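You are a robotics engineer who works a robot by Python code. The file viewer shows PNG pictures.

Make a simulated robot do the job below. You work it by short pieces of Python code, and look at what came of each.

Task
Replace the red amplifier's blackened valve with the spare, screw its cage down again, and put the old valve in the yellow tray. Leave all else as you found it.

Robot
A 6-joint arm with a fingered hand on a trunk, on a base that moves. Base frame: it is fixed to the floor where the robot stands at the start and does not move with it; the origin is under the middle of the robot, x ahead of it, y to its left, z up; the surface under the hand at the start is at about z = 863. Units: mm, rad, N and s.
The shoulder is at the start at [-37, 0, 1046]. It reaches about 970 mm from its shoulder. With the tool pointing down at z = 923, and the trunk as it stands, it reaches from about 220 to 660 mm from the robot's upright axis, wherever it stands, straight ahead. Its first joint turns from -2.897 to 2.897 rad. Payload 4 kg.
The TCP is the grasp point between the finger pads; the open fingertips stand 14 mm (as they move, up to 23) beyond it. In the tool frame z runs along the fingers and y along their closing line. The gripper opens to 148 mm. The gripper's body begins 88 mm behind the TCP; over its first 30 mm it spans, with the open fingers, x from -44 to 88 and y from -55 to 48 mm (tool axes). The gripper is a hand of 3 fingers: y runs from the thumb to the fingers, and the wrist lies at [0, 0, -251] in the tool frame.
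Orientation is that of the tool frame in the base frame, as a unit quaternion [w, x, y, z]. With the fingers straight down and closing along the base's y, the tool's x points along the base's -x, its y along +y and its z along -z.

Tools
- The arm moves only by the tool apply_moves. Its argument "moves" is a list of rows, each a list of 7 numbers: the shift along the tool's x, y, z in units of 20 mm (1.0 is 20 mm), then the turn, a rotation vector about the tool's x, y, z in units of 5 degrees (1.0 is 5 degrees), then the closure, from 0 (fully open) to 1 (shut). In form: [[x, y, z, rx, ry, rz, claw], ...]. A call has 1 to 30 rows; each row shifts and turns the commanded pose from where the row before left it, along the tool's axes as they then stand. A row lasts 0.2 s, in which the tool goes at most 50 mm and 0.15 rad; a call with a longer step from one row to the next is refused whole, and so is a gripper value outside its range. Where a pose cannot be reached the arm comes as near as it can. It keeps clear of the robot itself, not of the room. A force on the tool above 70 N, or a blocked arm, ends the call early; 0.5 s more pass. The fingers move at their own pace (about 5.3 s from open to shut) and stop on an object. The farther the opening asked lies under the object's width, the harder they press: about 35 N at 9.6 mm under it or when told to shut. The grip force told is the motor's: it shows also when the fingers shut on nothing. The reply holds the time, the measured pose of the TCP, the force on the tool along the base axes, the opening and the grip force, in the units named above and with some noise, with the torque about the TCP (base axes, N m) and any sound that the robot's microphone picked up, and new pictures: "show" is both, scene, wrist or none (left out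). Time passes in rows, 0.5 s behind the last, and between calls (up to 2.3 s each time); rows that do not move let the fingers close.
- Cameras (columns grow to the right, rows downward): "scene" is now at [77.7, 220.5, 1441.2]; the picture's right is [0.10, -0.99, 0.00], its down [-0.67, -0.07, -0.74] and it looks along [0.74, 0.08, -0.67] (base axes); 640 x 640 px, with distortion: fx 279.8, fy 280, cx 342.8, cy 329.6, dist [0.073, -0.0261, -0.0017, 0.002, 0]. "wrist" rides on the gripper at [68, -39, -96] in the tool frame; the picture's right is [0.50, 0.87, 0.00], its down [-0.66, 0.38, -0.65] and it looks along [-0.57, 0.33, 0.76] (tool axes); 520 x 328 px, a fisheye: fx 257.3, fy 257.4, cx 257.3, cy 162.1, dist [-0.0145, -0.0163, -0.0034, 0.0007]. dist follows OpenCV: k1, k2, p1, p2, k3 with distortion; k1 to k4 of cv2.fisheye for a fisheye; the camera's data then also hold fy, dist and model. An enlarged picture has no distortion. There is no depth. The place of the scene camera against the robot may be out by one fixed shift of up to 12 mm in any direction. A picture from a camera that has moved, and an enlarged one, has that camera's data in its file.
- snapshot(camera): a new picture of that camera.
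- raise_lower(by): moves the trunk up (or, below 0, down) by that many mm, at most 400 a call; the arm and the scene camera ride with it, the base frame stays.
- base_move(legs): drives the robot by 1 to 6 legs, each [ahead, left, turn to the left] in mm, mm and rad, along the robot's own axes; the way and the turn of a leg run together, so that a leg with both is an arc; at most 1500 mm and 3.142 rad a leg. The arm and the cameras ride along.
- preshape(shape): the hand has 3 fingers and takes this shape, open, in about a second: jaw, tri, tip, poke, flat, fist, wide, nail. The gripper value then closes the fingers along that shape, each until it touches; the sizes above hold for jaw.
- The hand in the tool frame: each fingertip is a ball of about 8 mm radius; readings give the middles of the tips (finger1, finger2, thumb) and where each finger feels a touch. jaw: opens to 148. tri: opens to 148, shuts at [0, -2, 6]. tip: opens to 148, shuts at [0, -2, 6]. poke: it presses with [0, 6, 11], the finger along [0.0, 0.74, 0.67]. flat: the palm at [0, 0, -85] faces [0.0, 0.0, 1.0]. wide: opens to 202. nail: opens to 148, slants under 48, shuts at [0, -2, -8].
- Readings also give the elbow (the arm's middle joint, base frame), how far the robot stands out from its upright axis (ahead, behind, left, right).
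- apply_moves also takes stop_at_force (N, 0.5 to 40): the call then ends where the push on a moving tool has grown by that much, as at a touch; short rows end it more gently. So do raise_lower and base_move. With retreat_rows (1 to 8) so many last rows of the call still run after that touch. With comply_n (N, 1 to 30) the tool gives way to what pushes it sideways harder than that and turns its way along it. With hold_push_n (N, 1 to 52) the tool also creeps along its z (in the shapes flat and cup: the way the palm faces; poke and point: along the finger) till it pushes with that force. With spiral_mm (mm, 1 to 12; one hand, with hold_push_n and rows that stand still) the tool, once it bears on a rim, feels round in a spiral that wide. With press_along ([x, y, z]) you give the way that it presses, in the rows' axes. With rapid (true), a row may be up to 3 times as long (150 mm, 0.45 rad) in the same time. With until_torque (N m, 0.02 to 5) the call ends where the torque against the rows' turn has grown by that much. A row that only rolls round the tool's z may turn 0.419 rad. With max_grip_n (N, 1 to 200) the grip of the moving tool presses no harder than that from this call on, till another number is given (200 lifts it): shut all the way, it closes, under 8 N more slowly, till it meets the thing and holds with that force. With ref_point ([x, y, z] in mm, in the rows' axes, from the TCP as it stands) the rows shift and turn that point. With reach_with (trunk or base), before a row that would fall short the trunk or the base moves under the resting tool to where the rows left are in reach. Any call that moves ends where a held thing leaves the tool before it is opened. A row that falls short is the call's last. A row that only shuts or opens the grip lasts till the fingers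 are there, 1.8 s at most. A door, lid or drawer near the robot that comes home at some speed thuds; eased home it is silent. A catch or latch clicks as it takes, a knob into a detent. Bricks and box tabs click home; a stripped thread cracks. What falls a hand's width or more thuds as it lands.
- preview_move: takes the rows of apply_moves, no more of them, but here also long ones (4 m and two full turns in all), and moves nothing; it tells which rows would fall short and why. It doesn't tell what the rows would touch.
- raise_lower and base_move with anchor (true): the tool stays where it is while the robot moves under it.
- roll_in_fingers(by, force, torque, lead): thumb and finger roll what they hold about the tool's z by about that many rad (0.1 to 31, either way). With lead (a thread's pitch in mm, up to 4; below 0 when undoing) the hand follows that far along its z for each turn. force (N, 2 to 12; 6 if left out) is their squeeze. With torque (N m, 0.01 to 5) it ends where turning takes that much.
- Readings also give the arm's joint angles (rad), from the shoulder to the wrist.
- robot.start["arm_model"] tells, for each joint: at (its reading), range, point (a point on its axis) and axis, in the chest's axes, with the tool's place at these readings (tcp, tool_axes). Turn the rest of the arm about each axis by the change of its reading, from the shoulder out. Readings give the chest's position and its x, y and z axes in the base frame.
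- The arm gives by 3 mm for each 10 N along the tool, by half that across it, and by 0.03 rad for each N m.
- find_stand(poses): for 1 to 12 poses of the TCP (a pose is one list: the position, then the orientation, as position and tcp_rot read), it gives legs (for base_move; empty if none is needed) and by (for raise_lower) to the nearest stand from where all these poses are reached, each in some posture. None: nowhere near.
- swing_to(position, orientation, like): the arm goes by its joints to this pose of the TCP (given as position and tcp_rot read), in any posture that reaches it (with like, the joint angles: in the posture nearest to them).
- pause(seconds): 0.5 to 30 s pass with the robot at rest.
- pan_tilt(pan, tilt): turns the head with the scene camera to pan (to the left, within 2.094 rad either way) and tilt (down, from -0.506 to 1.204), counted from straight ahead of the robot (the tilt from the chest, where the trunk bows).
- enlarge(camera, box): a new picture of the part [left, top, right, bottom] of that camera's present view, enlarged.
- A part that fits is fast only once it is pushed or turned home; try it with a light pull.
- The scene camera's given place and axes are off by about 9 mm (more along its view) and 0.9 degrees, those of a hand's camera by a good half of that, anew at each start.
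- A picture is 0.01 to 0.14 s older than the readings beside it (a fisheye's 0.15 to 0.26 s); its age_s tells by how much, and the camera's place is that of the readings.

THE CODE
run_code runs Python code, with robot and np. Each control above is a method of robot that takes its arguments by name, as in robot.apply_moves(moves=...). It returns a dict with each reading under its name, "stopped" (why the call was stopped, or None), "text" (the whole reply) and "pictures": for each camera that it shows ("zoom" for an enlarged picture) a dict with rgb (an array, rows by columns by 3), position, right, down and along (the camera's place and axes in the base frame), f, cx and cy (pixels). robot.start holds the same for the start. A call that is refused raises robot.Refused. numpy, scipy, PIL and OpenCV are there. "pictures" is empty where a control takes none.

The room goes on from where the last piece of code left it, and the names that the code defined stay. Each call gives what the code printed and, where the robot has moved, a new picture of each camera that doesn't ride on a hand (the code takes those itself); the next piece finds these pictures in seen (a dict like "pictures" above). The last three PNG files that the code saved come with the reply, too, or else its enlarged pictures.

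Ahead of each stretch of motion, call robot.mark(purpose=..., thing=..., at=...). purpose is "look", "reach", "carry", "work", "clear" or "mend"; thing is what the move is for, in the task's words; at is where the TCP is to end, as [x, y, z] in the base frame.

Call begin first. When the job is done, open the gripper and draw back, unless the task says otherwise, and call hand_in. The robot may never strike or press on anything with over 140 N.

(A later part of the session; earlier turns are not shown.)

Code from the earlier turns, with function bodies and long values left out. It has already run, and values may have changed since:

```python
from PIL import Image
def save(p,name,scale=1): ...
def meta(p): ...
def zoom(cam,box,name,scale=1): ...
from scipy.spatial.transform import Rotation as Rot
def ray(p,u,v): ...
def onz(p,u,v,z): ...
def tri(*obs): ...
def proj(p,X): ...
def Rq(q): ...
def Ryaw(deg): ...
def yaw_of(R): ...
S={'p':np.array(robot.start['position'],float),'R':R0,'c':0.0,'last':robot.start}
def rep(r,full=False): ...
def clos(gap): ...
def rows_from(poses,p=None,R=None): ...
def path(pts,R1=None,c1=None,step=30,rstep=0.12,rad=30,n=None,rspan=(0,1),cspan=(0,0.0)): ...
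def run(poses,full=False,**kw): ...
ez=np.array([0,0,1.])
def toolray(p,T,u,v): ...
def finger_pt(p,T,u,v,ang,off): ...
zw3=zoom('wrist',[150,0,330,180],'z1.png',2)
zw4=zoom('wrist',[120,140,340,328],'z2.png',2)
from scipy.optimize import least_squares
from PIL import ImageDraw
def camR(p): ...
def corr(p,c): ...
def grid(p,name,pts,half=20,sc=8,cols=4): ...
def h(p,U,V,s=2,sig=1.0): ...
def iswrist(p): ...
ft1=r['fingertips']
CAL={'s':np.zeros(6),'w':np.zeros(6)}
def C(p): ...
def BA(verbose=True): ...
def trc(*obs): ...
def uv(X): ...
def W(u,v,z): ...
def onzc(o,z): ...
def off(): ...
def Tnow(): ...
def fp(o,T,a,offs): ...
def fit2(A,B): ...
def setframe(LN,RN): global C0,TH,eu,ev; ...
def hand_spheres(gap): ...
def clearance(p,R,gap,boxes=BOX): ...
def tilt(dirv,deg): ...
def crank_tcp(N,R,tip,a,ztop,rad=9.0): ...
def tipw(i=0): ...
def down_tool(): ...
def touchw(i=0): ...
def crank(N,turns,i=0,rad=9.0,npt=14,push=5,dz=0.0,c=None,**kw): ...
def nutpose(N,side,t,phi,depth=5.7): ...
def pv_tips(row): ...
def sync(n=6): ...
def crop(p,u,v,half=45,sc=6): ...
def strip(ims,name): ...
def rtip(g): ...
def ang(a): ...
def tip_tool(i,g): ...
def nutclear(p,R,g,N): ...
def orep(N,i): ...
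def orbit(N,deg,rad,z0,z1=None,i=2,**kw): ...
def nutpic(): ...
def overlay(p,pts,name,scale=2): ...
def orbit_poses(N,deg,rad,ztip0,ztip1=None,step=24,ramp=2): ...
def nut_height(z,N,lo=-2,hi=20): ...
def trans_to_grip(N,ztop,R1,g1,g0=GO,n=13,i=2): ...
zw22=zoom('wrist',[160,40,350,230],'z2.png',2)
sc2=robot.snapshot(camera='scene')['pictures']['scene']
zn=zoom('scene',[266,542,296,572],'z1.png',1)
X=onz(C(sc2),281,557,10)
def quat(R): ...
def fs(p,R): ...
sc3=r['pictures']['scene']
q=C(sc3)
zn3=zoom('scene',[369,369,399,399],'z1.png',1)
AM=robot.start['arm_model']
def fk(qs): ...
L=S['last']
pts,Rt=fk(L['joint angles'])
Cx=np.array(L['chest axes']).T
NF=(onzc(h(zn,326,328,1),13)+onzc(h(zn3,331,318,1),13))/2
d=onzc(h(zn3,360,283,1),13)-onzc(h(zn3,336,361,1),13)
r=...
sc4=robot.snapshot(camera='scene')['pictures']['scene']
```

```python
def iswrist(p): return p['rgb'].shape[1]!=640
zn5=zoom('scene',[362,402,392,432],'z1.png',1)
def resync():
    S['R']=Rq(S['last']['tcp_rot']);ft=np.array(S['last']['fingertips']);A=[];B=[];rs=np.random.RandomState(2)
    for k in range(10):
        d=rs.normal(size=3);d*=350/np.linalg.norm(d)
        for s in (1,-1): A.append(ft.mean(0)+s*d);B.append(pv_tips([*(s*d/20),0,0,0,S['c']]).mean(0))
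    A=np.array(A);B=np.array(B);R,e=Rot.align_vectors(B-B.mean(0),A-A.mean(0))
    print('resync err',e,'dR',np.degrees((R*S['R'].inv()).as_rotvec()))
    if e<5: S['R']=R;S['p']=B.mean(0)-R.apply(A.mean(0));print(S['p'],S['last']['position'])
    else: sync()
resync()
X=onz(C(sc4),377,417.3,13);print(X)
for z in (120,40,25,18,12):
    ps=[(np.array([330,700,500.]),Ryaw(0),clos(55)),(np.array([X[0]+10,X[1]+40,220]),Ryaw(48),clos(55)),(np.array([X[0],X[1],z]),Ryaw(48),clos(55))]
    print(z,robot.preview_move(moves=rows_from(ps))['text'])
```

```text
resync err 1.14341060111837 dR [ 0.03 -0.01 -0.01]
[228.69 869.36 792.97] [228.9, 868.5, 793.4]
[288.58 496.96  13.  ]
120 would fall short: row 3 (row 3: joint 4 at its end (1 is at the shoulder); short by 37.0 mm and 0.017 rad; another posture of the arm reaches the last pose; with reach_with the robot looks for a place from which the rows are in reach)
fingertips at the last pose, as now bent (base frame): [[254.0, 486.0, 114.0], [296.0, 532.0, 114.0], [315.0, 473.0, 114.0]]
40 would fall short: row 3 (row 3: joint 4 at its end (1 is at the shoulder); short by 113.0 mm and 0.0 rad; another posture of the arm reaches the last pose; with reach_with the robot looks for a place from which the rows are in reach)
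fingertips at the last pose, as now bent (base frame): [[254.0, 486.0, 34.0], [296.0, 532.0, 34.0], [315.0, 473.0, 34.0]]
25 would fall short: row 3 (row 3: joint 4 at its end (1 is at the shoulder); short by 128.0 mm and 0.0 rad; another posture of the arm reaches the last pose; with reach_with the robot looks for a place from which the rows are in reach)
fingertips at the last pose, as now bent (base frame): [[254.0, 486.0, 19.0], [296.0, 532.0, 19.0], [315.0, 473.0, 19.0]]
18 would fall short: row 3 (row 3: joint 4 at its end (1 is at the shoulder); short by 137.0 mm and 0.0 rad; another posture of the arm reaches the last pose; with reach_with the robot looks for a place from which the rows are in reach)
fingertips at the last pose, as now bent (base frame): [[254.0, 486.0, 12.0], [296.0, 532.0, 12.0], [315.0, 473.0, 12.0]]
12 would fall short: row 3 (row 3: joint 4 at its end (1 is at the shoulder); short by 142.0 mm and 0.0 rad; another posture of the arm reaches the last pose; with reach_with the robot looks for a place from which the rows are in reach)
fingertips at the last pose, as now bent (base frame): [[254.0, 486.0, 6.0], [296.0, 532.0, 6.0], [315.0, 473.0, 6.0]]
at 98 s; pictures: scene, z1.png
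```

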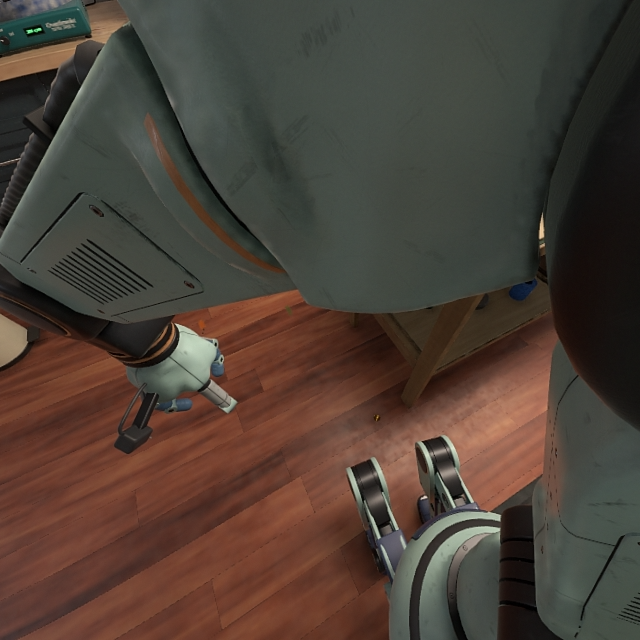

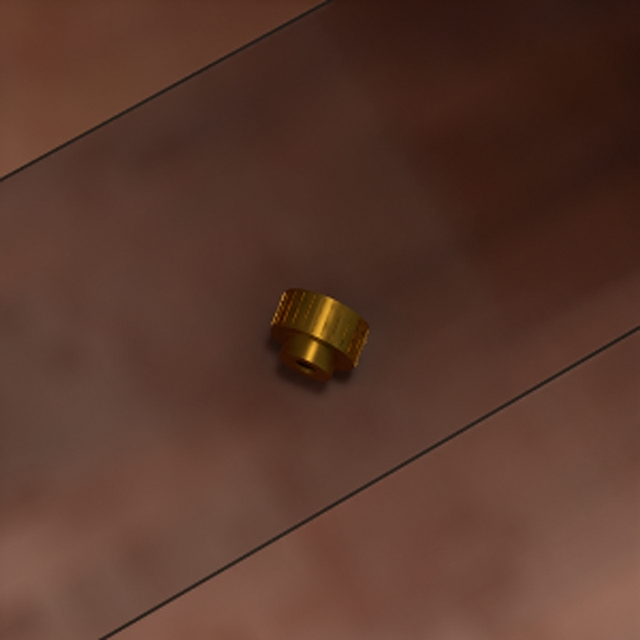

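```python
def fkw(qs):
    L=S['last'];Cx=np.array(L['chest axes']).T;pts,Rt=fk(qs)
    return pts@Cx.T+L['chest position'],Rot.from_matrix(Cx@Rt)
RNG=np.array(AM['range']);IDX=[0,1,3,4,5,6]
def ik(p,R,q0=None):
    q0=np.array(S['last']['joint angles'] if q0 is None else q0,float)
    def full(x): q=np.zeros(7);q[IDX]=x;return q
    def f(x):
        P_,Q=fkw(full(x));return np.r_[P_[-1]-p,(Q*R.inv()).as_rotvec()*300,(x-q0[IDX])*0.05]
    s=least_squares(f,np.clip(q0[IDX],RNG[IDX,0]+1e-3,RNG[IDX,1]-1e-3),bounds=(RNG[IDX,0],RNG[IDX,1]))
    return full(s.x),float(np.linalg.norm(s.fun[:6]))
NF=onzc(h(zn5,320,328,1),13);print(NF)
d=onzc(h(zn5,370,322,1),13)-onzc(h(zn5,285,290,1),13);print('face line',np.degrees(np.arctan2(d[1],d[0]))%180,np.linalg.norm(d))
for z in (150,100,60,30,18,12): print(z,ik([NF[0],NF[1],z],Ryaw(50),[0.1,2,0,0.6,0.1,0.3,-2.4]))
qa=np.array(S['last']['joint angles']);qb,e=ik([NF[0]+5,NF[1]+5,75],Ryaw(50),[0.1,2,0,0.6,0.1,0.3,-2.4])
tv=np.array([-np.sin(np.radians(11.3)),np.cos(np.radians(11.3)),0])
ps=[];n=30
for k in range(1,n+1):
    t=k/n;s=0.35*t+0.65*(3*t*t-2*t**3);q=qa+(qb-qa)*s;q[0]=qa[0]+(qb[0]-qa[0])*s**2.2;q[4]=qa[4]+(qb[4]-qa[4])*s**2.2
    P_,Q=fkw(q);ps.append((P_[-1],Q,clos(55)))
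    if k%3==0: print(k,P_[-1],'elbow',P_[3],'from table side',round((P_[3]-[272,355,0])@tv),yaw_of(Q))
ps[-1]=(np.array([NF[0]+5,NF[1]+5,75]),Ryaw(50),clos(55))
rw=np.array(rows_from(ps));print(np.linalg.norm(rw[:,:3],axis=1).max()*20,np.radians(np.linalg.norm(rw[:,3:6],axis=1).max()*5))
print(robot.preview_move(moves=rows_from(ps))['text'])
print(robot.preview_move(moves=rows_from(ps[1::2]+[(np.array([NF[0],NF[1],15]),Ryaw(50),clos(55))]))['text'])
```

```text
[287.83 497.21  13.  ]
face line 51.470894503657746 25.872846116178103
150 (array([ 0.09,  1.51,  0.  ,  1.42, -0.67, -0.03, -1.85]), 0.00047605743006036693)
100 (array([ 0.08,  1.65,  0.  ,  1.21,  0.48,  0.04, -3.  ]), 1.1310648382405961)
60 (array([ 0.08,  1.79,  0.  ,  1.01,  0.21,  0.1 , -2.73]), 4.923921982596198e-05)
30 (array([ 0.08,  1.91,  0.  ,  0.82,  0.11,  0.18, -2.63]), 1.8326410146400377e-05)
18 (array([ 0.08,  1.96,  0.  ,  0.72,  0.09,  0.22, -2.61]), 1.2080471154594734e-05)
12 (array([ 0.08,  2.  ,  0.  ,  0.66,  0.08,  0.24, -2.6 ]), 9.111195869586812e-06)
3 [239.97 889.93 766.85] elbow [  62.2   633.84 1176.58] from table side 315 [-40.55   0.04   0.76]
6 [255.39 918.45 718.28] elbow [  87.63  668.3  1149.93] from table side 343 [-26.09   0.35   1.45]
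9 [275.23 942.53 648.1 ] elbow [ 118.98  705.32 1107.2 ] from table side 374 [-9.03  0.99  2.32]
12 [299.7  948.35 557.95] elbow [ 154.71  733.52 1047.22] from table side 394 [8.21 1.88 3.27]
15 [327.18 923.39 453.58] elbow [192.52 741.08 972.64] from table side 394 [23.51  2.67  4.17]
18 [351.2  861.55 345.07] elbow [226.73 720.29 890.53] from table side 367 [35.43  2.88  4.8 ]
21 [361.39 768.12 244.73] elbow [248.87 672.72 810.98] from table side 316 [43.44  2.3   4.71]
24 [350.33 661.09 163.3 ] elbow [252.96 610.65 743.72] from table side 254 [47.86  1.24  3.59]
27 [321.94 565.27 106.57] elbow [241.69 552.18 694.96] from table side 199 [49.64  0.37  1.71]
30 [292.83 502.21  75.  ] elbow [226.65 512.93 666.81] from table side 164 [50.  0. -0.]
46.40128145610626 0.10232439499133834
every row is in reach
fingertips at the last pose, as now bent (base frame): [[259.0, 490.0, 69.0], [299.0, 537.0, 69.0], [321.0, 479.0, 69.0]]
every row is in reach
fingertips at the last pose, as now bent (base frame): [[254.0, 485.0, 9.0], [294.0, 533.0, 9.0], [315.0, 474.0, 9.0]]
at 98 s; pictures: scene
```

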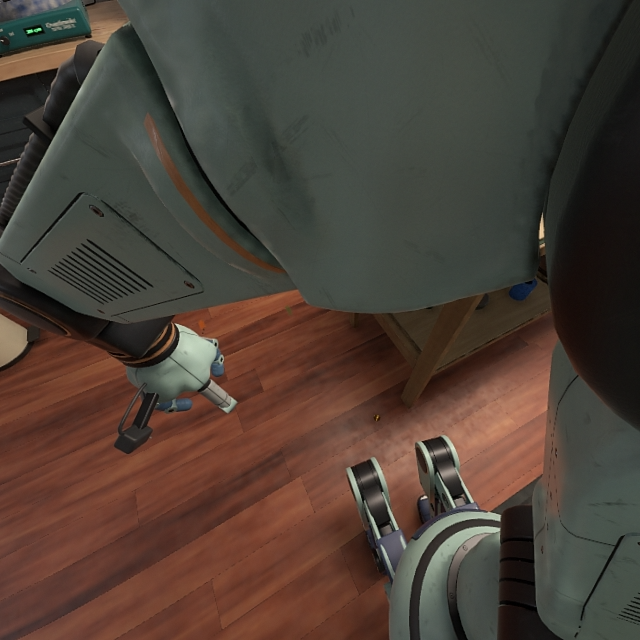

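```python
robot.mark(purpose='mend',thing='left cage nut',at=ps[-1][0].tolist())
DOWN=list(ps);UP0=(S['p'].copy(),S['R'])
r=run(ps,True)
zw24=zoom('wrist',[160,20,350,210],'z1.png',2);T24=Tnow()
w=robot.snapshot(camera='wrist')['pictures']['wrist'];save(w,'z2.png',2)
print(proj(C(zw24),NF)*2)
```

```text
clock: 104.4
position: [291.9, 501.3, 72.5]
tcp_rot: [0.002, -0.424, 0.906, 0.0]
contact_force: [0.0, 0.0, -0.2]
ft_torque: [-0.04, 0.0, -0.01]
finger_gap: 55.6
grip_force: 0.2
shape: tip
fingertips: [[31.1, 17.7, 6.0], [-30.8, 18.0, 5.8], [0.1, -35.9, 5.8]]
joint angles: [0.079, 1.738, 0.0, 1.075, 0.26, 0.084, -2.777]
elbow: [226.2, 512.3, 667.8]
joints allow a turn about the tool's z of: [5.934, -0.349]
trunk travel left (down, up): [0.0, 317.0]
robot x, y, heading: [-91.3, 538.1, 0.0]
stands out: [445.0, 307.0, 350.0, 260.0]
chest position: [-129.7, 538.9, 858.1]
chest axes: [[0.9702, 0.0035, -0.2422], [-0.0037, 1.0, -0.0001], [0.2422, 0.0009, 0.9702]]
head pan, tilt: [-0.3, 1.0]
[536.16 451.97]
at 104 s; pictures: scene, z1.png, z2.png
```

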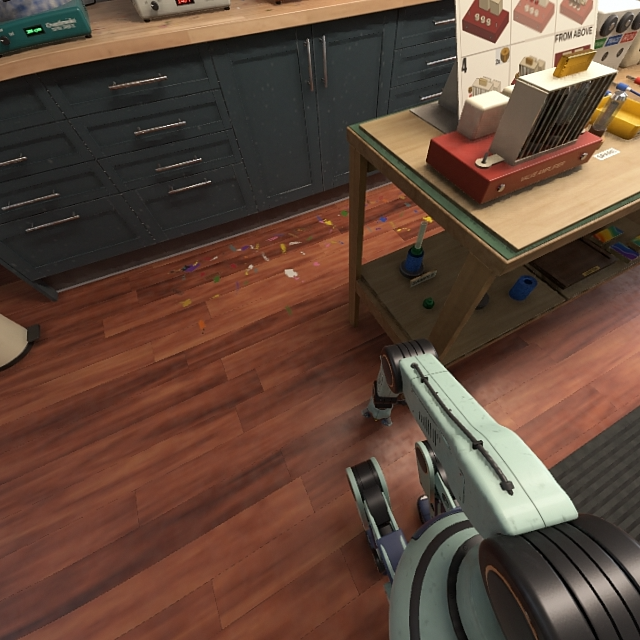

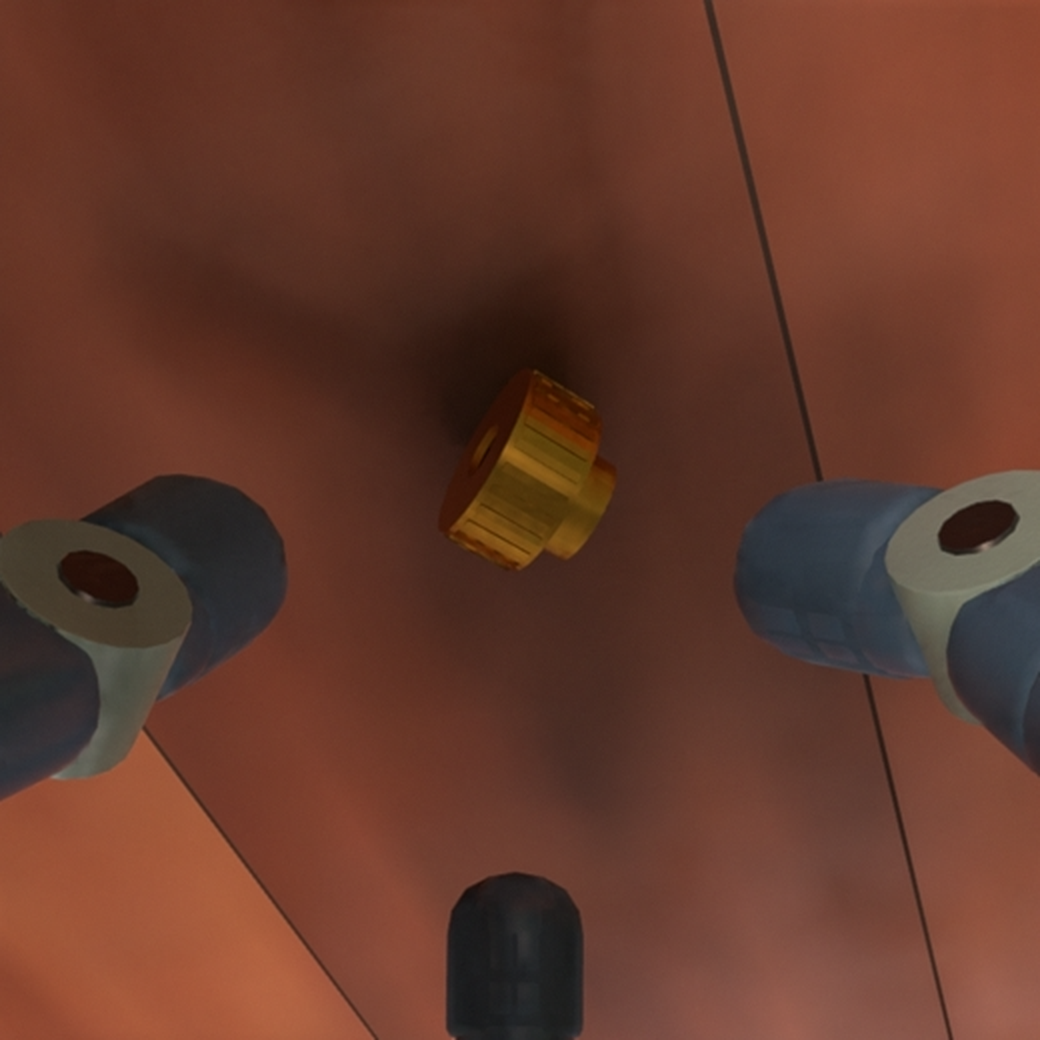

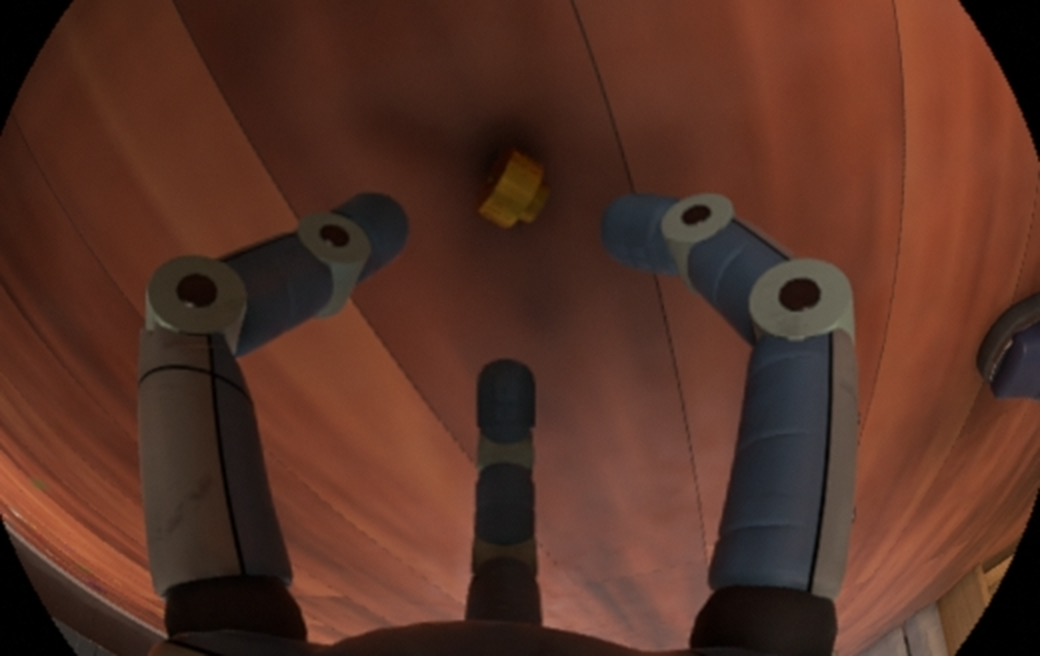

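```python
def nutframe(ax):
    ax=np.array(ax,float);ax/=np.linalg.norm(ax);b=np.cross(ax,[0.3,0.2,1.] if abs(ax[2])<.9 else [1,0,0]);b/=np.linalg.norm(b);return ax,b,np.cross(ax,b)
def draw_circles(p,circs,name,scale=2,pts=()):
    im=Image.fromarray(p['rgb'].astype(np.uint8));im=im.resize((im.width*scale,im.height*scale),Image.LANCZOS);d=ImageDraw.Draw(im);q=C(p)
    for c,ax,rr in circs:
        a,b,e=nutframe(ax)
        for t in np.radians(np.arange(0,360,6)):
            x,y=(proj(q,np.array(c)+rr*(b*np.cos(t)+e*np.sin(t)))+.5)*scale-.5;d.ellipse([x-1,y-1,x+1,y+1],fill=(0,255,255))
    for X in pts:
        x,y=(proj(q,X)+.5)*scale-.5;d.line([x-6,y,x+6,y],fill=(0,255,0));d.line([x,y-6,x,y+6],fill=(0,255,0))
    im.save(name)
def nutcircs(top,ax): ax=np.array(ax,float);return [(top,ax,13),(top,ax,4.2),(top-12*ax,ax,13),(top-18*ax,ax,7)]
zw25=zoom('wrist',[222,60,292,130],'z2.png',2)
Fc=onzc(h(zw24,484,447),13);a_=onzc(h(zw24,530,369),13);b_=onzc(h(zw24,440,530),13);d=a_-b_
psi=np.degrees(np.arctan2(d[1],d[0]))%180;print(Fc,(a_+b_)/2,np.linalg.norm(d),psi,off())
draw_circles(zw25,nutcircs(Fc,ang(psi-90)),'z1.png')
```

```text
[295.1  495.16  13.  ] [295.44 496.07  13.  ] 27.913338966207274 51.328061150528015 [-0.93 -0.91 -2.5 ]
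at 104 s; pictures: z2.png, z1.png
```

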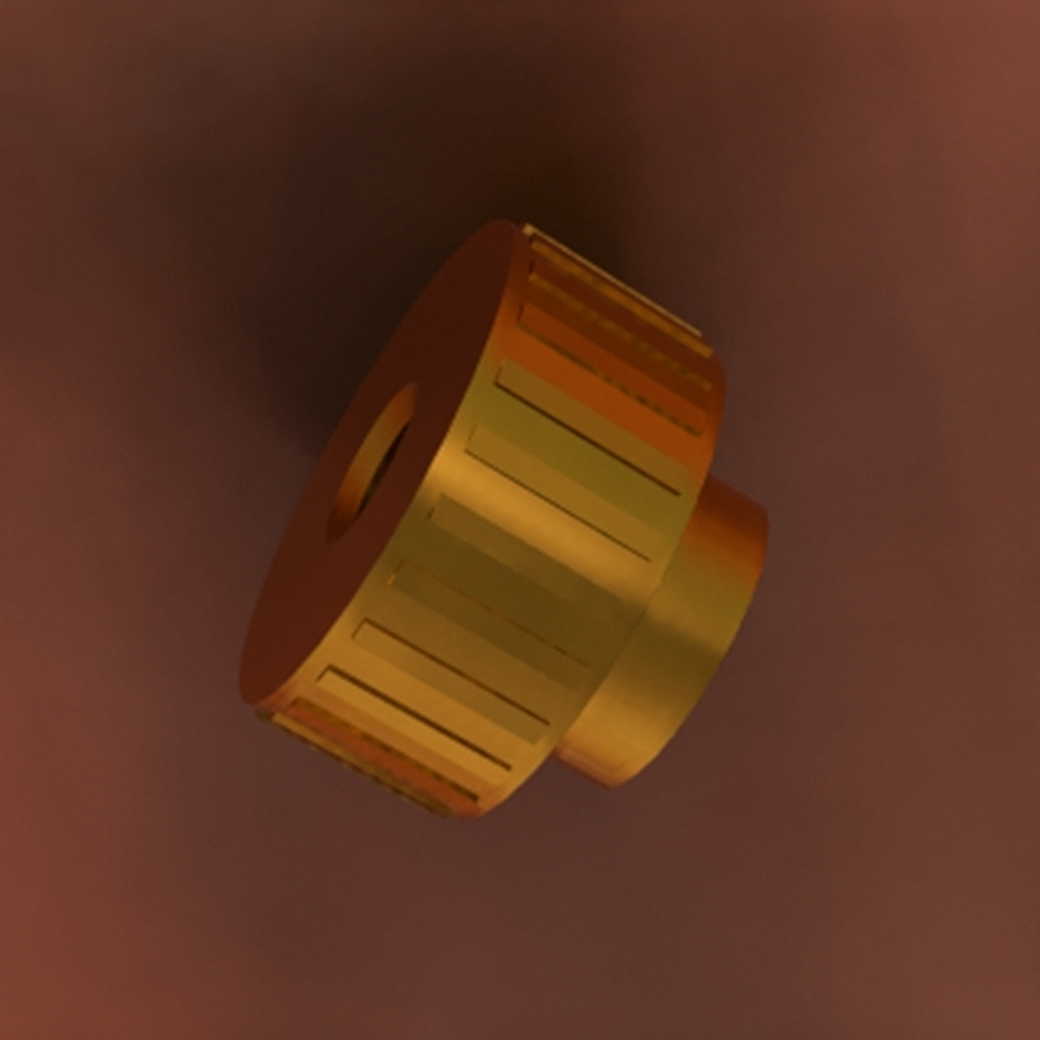

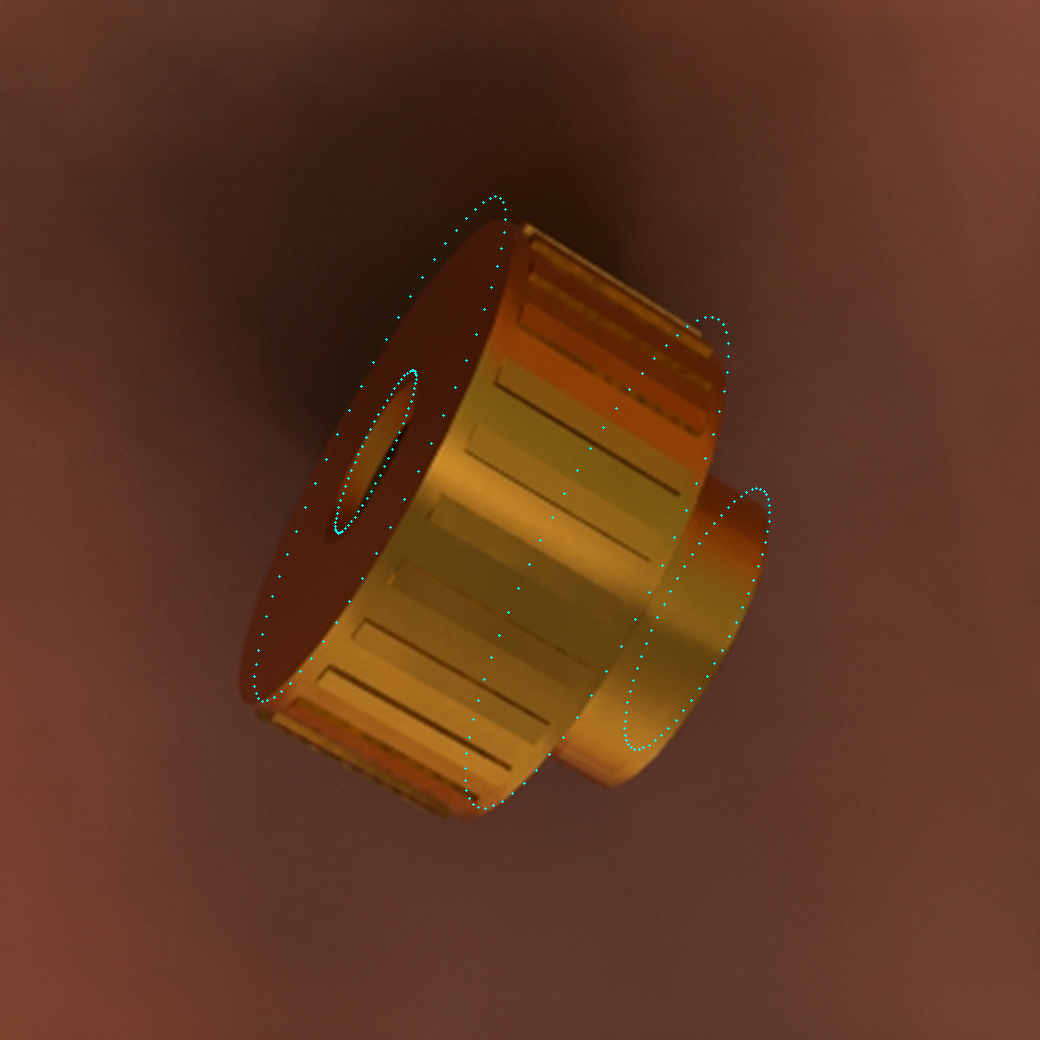

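```python
Fc=onzc(h(zw25,372,462),13);fw=ang(140);PV=Fc+12*fw;PV[2]=0;print(Fc)
Rf=Ryaw(50);tt=np.array(S['last']['fingertips'][2]);o=np.array([-0.7,-0.7,-2.0])
def thumb_at(x,z): return PV+fw*x+ez*z-Rf.apply(tt)-o
tg=thumb_at(-27,23.5)
ps=path([tg+ez*25,tg],step=12,rad=15)
pv=robot.preview_move(moves=rows_from(ps+[(thumb_at(-11,28.5),Rf,S['c']),(thumb_at(14,30),Rf,S['c'])]))['text'];print(pv)
assert pv.startswith('every')
robot.mark(purpose='mend',thing='left cage nut',at=tg.tolist())
r=run(ps);print(off(),tipw(2)-PV,(tipw(2)-PV)@fw,r['joint angles'])
zw26=zoom('wrist',[140,50,330,240],'z2.png',2)
draw_circles(zw26,nutcircs(Fc,-fw),'z1.png',pts=[tipw(i) for i in range(3)])
```

```text
[295.34 495.64  13.  ]
every row is in reach
fingertips at the last pose, as now bent (base frame): [[215.0, 524.0, 32.0], [255.0, 571.0, 32.0], [277.0, 513.0, 32.0]]
{'stopped': None, 'clock': 105.9, 'position': [280.5, 509.6, 31.4], 'contact_force': [1.0, -0.7, -0.2], 'ft_torque': [-0.04, 0.0, -0.04], 'finger_gap': 55.6, 'grip_force': 0.1, 'fingertips': [[31.1, 17.7, 6.0], [-30.8, 18.0, 5.8], [0.1, -35.9, 5.8]]} ypr [50.05 -0.21  0.1 ]
{"joints allow a turn about the tool's z of": [5.585, -0.349]}
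[ 0.41 -0.25  0.1 ] [ 21.84 -16.87  25.66] -27.569683925212946 [0.061, 1.892, 0.0, 0.866, 0.119, 0.14, -2.616]
at 106 s; pictures: scene, z2.png, z1.png
```

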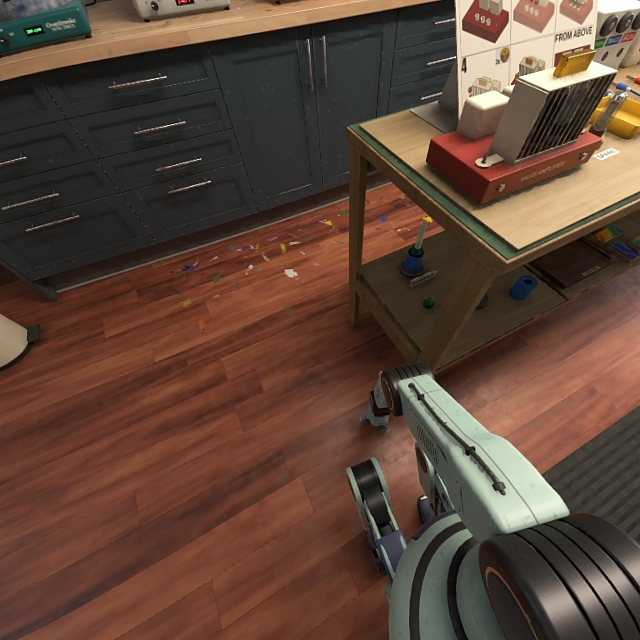

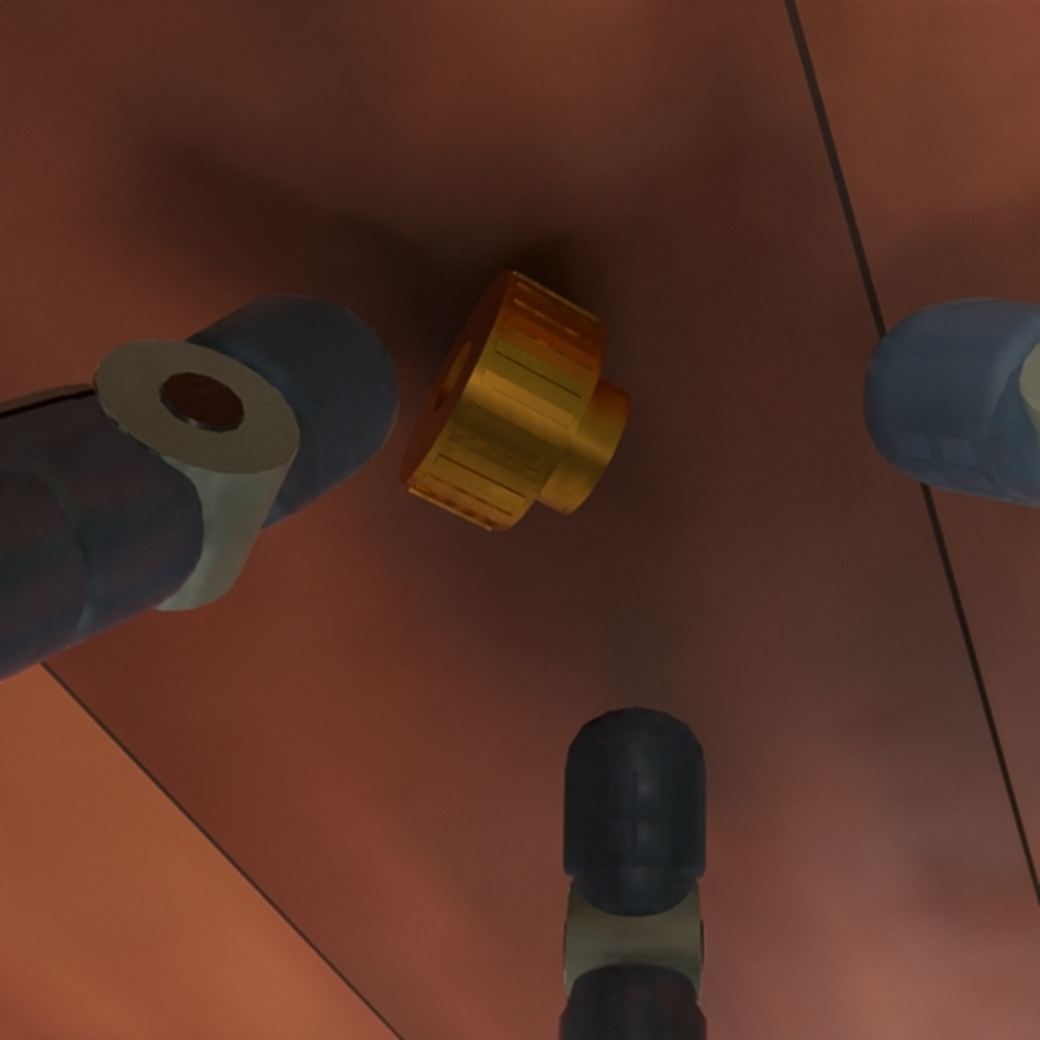

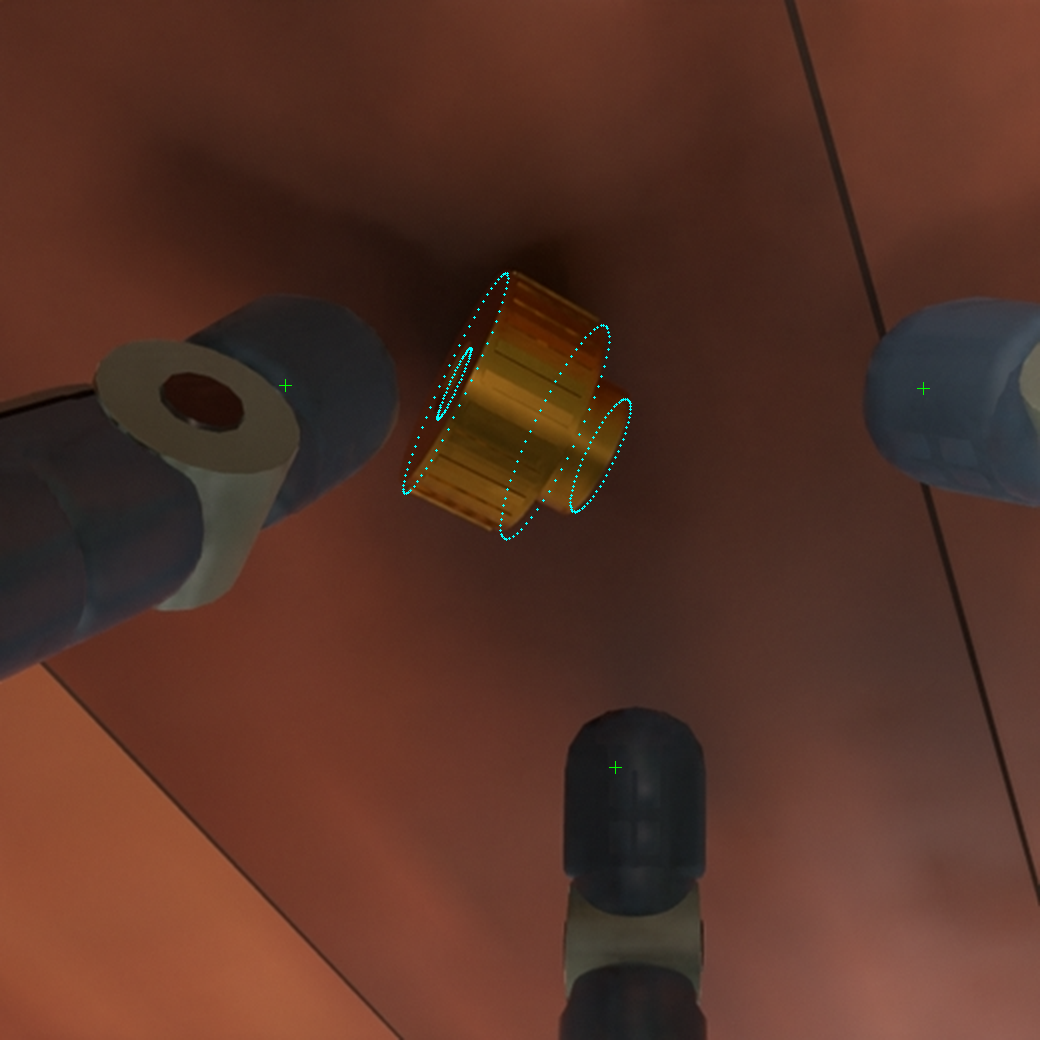

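```python
cr=np.array([0.5,0.866,0]);ca=np.array([-0.5669,0.3274,0.7559]);cd=np.cross(ca,cr)
CAL['t']=CAL['w'].copy()
def CT(p,c=None):
    q=dict(p);q['position']=np.array([68.0,-39.3,-96.0]);q['right'],q['down'],q['along']=cr,cd,ca
    return corr(q,CAL['t'] if c is None else c)
TOBS=[(h(zw26,955,390,2,3),r['fingertips'][0]),(h(zw26,635,778,2,2),r['fingertips'][1]),(h(zw26,308,385,2,3),r['fingertips'][2]),
      (h(zw3,903,740,2,3),ft1[0]),(h(zw4,654,261,2,2),ft1[1]),(h(zw3,318,735,2,3),ft1[2])]
def rs(x): return np.concatenate([(x-CAL['w'])/[2,2,1.2,.1,.1,.15]]+[(proj(CT(o[0],x),X)-o[1:3])/o[3] for o,X in TOBS])
s=least_squares(rs,CAL['t']);CAL['t']=s.x;print(s.x,s.fun)
def tool_on(o,zt): return onz(CT(o[0]),o[1],o[2],zt)
print('held nut top in tool (z=-1.5)',tool_on(h(zw22,510,642),-1.5),'dia',np.linalg.norm(tool_on(h(zw22,385,637),-1.5)-tool_on(h(zw22,635,637),-1.5)))
zt=r['position'][2]-13
Ft=tool_on(h(zw26,454,376),zt);print('face centre in tool',Ft)
Fw=S['p']+Rf.apply(Ft);PV=Fw+12*fw;PV[2]=0;o=np.array([0,0,-0.5]);print(Fw)
traj=[(-25,24),(-22,23.6),(-19.5,24.3),(-17,25.8),(-14,27.3),(-11,28.3),(-7,29),(-3,29.3),(1,29.4),(4,29.6),(7,29.8),(10,29.8),(13,29.6),(15,29.5)]
ps=[(thumb_at(x,z),Rf,S['c']) for x,z in traj]
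robot.mark(purpose='mend',thing='left cage nut',at=ps[-1][0].tolist())
r=run(ps,stop_at_force=4);print(off())
zw27=zoom('wrist',[120,50,310,240],'z1.png',2)
zn6=zoom('scene',[357,397,397,437],'z2.png',1)
```

```text
[ 1.75  1.7   0.18  0.32  0.26 -0.31] [-0.48 -0.56  1.24  0.08 -0.02 -0.21  0.28  0.73  0.41 -0.32 -0.24  1.13
 -1.36 -1.34 -0.59 -0.17  1.22 -0.21]
held nut top in tool (z=-1.5) [ 0.28 -0.37 -1.5 ] dia 24.969345822349602
face centre in tool [  1.52 -22.96  18.4 ]
[296.7  493.93  12.9 ]
{'stopped': None, 'clock': 109.0, 'position': [250.2, 534.2, 36.0], 'contact_force': [-0.1, -0.2, -0.2], 'ft_torque': [0.0, -0.04, 0.0], 'finger_gap': 55.8, 'grip_force': 0.0, 'fingertips': [[31.1, 17.7, 6.0], [-30.8, 18.0, 5.8], [0.1, -35.9, 5.8]]} ypr [50.05 -0.26 -0.01]
{"joints allow a turn about the tool's z of": [6.283, -1.571]}
[ 1.62 -0.24  0.2 ]
at 109 s; pictures: scene, z1.png, z2.png
```

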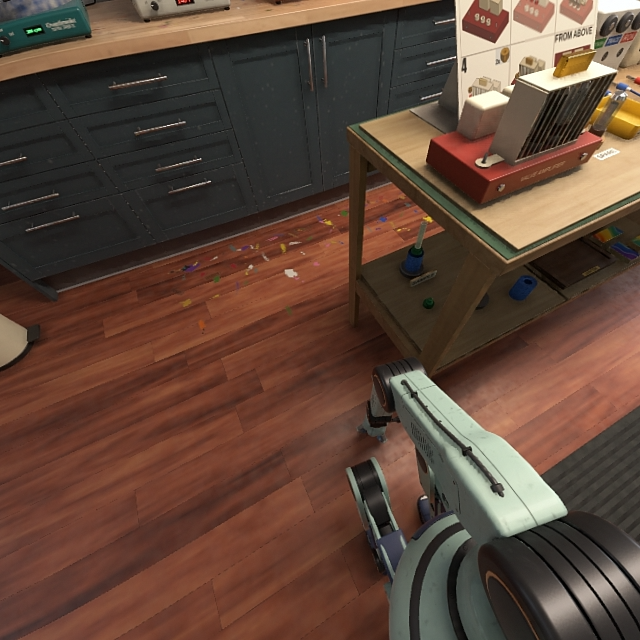

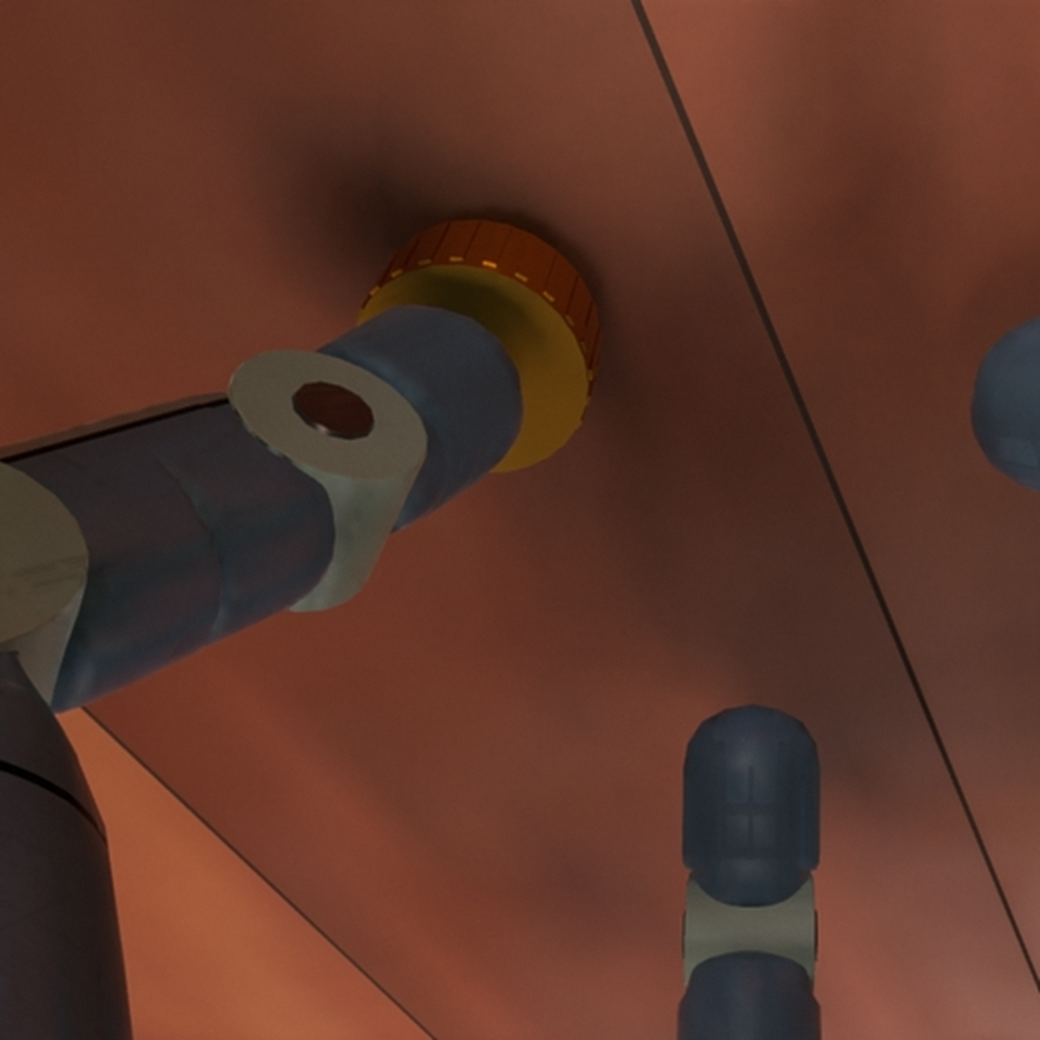

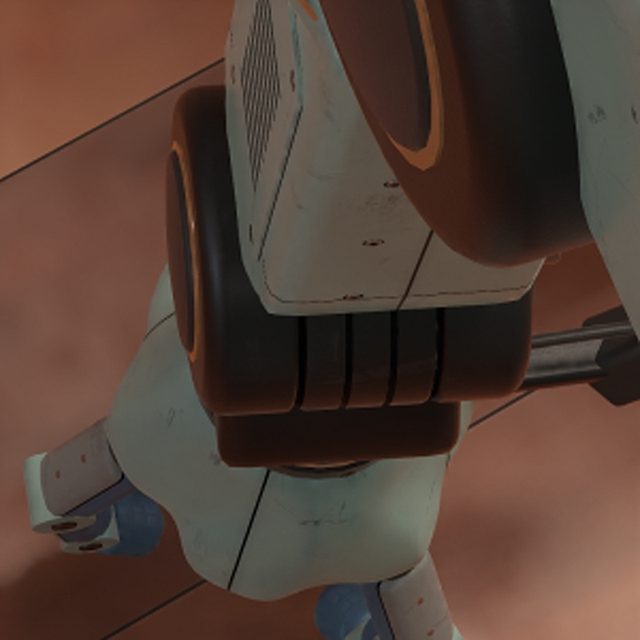

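```python
def fitcirc(P_):
    P_=np.array(P_)[:,:2];A=np.c_[2*P_,np.ones(len(P_))];s=np.linalg.lstsq(A,(P_**2).sum(1),rcond=None)[0];rr=np.sqrt(s[2]+s[0]**2+s[1]**2)
    return s[:2],round(float(rr),2),round(float(np.abs(np.linalg.norm(P_-s[:2],axis=1)-rr).max()),2)
zt=36-18
c,rr,e=fitcirc([tool_on(h(zw27,*U),zt) for U in [(360,318),(400,277),(455,265),(520,283),(570,330),(589,390),(570,440),(510,471)]]);print(c,rr,e)
tg=S['p']+Rf.apply([c[0],c[1],0]);tg[2]=16.8
ps=path([tg+ez*19,tg],c1=clos(42),step=9,rad=9,cspan=(0.5,0.8))
pv=robot.preview_move(moves=rows_from(ps))['text'];print(pv,[nutclear(q,Q,148*(1-c_),np.array([tg[0],tg[1],18])) for q,Q,c_ in ps])
assert pv.startswith('every')
robot.mark(purpose='mend',thing='left cage nut',at=tg.tolist())
r=run(ps,stop_at_force=4);print(off())
zw28=zoom('wrist',[160,40,350,230],'z1.png',2)
print(proj(CT(zw28),[0,0,r['position'][2]-18])*2)
```

```text
[ -2.92 -33.27] 12.56 0.1
every row is in reach
fingertips at the last pose, as now bent (base frame): [[243.0, 503.0, 10.0], [283.0, 551.0, 11.0], [304.0, 493.0, 11.0]] [3.5, 3.5, 4.9, 9.7, 11.1, 7.4, 7.2, 7.2]
{'stopped': None, 'clock': 111.4, 'position': [276.2, 513.6, 16.7], 'contact_force': [-0.1, -0.2, 0.0], 'ft_torque': [-0.01, 0.03, 0.0], 'finger_gap': 41.7, 'grip_force': 0.0, 'fingertips': [[25.1, 14.0, 4.7], [-25.3, 13.6, 5.1], [0.0, -29.6, 6.2]]} ypr [50.05 -0.21  0.1 ]
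{"joints allow a turn about the tool's z of": [5.585, -0.524]}
[ 0.26 -1.69 -0.1 ]
[511.45 643.57]
at 111 s; pictures: scene, z1.png
```

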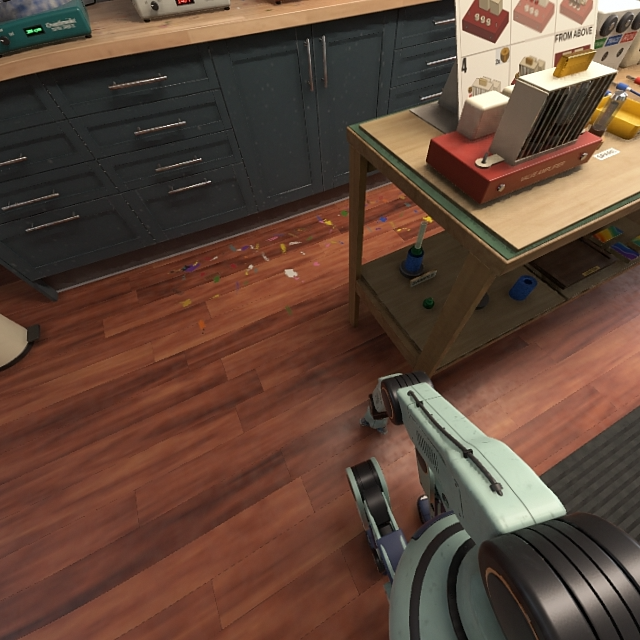

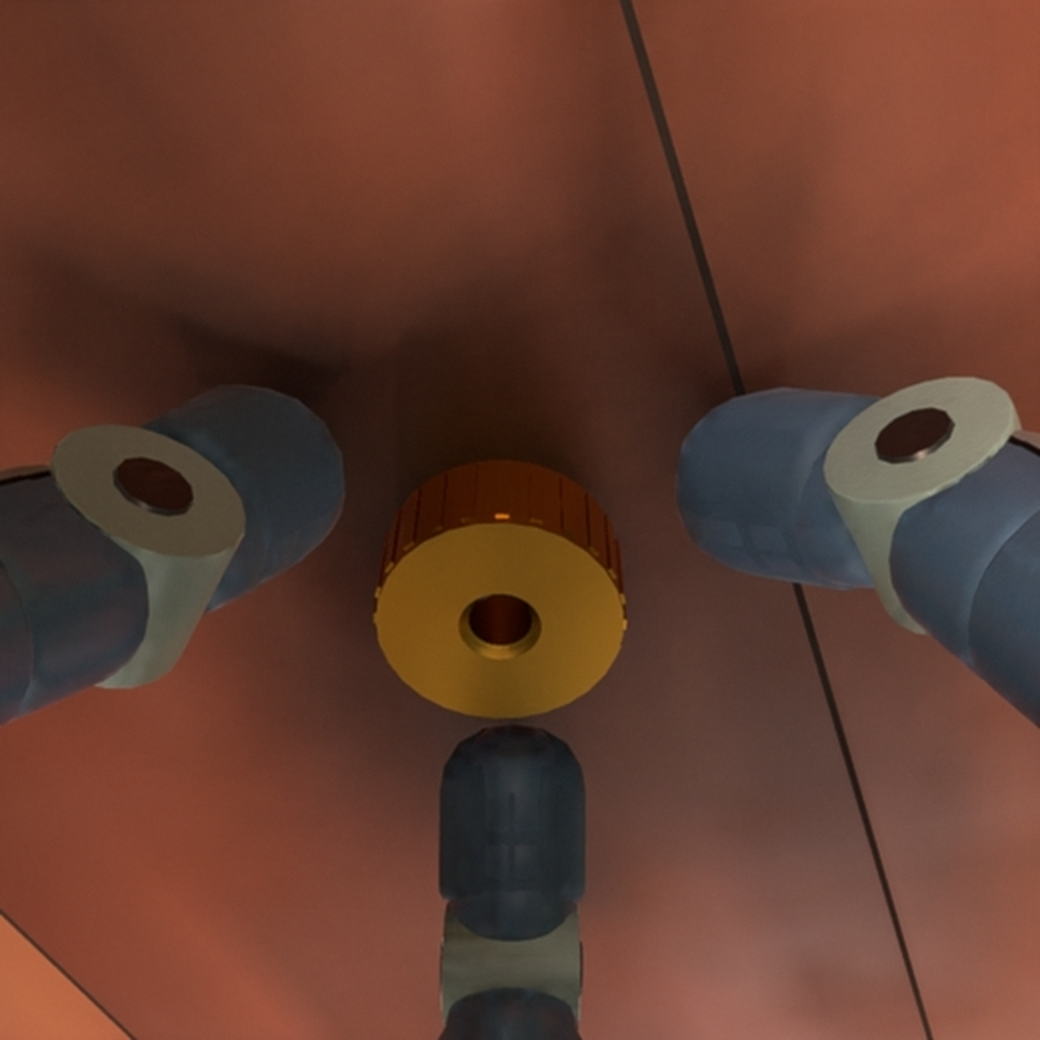

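```python
c=tool_on(h(zw28,500,626),-0.8);print(c,np.linalg.norm(tool_on(h(zw28,376,620),-0.8)-tool_on(h(zw28,624,620),-0.8)))
tg=S['p']+Rf.apply([c[0],c[1],0]);tg[2]=15.8
robot.mark(purpose='mend',thing='left cage nut',at=(tg+ez*16).tolist())
r=run([(tg,Rf,clos(42))]+[(tg,Rf,1.0)]*3,max_grip_n=5)
def held(name=None):
    z=robot.enlarge(camera='wrist',box=[195,85,315,205])['pictures']['zoom']
    if name: save(z,name,2)
    return z
def im_(z): return Image.fromarray(z['rgb'].astype(np.uint8))
H=[held('z1.png')]
```

```text
[ 1.06 -1.98 -0.8 ] 24.665913202315156
{'stopped': None, 'clock': 113.2, 'position': [276.5, 513.4, 15.8], 'contact_force': [-0.4, 0.7, 0.6], 'ft_torque': [-0.03, 0.04, -0.01], 'finger_gap': 21.3, 'grip_force': 5.0, 'fingertips': [[13.9, 9.1, 6.2], [-17.2, 9.4, 6.4], [-0.3, -19.0, 6.0]]} ypr [50.05 -0.31  0.15]
{'mean force': [0.35, -0.09, 0.47], 'touch': [[10.2, 6.2, 5.6], [-12.0, 5.8, 6.6], [-0.3, -13.4, 6.3]], "joints allow a turn about the tool's z of": [5.585, -0.524]}
at 113 s; pictures: scene, z1.png
```

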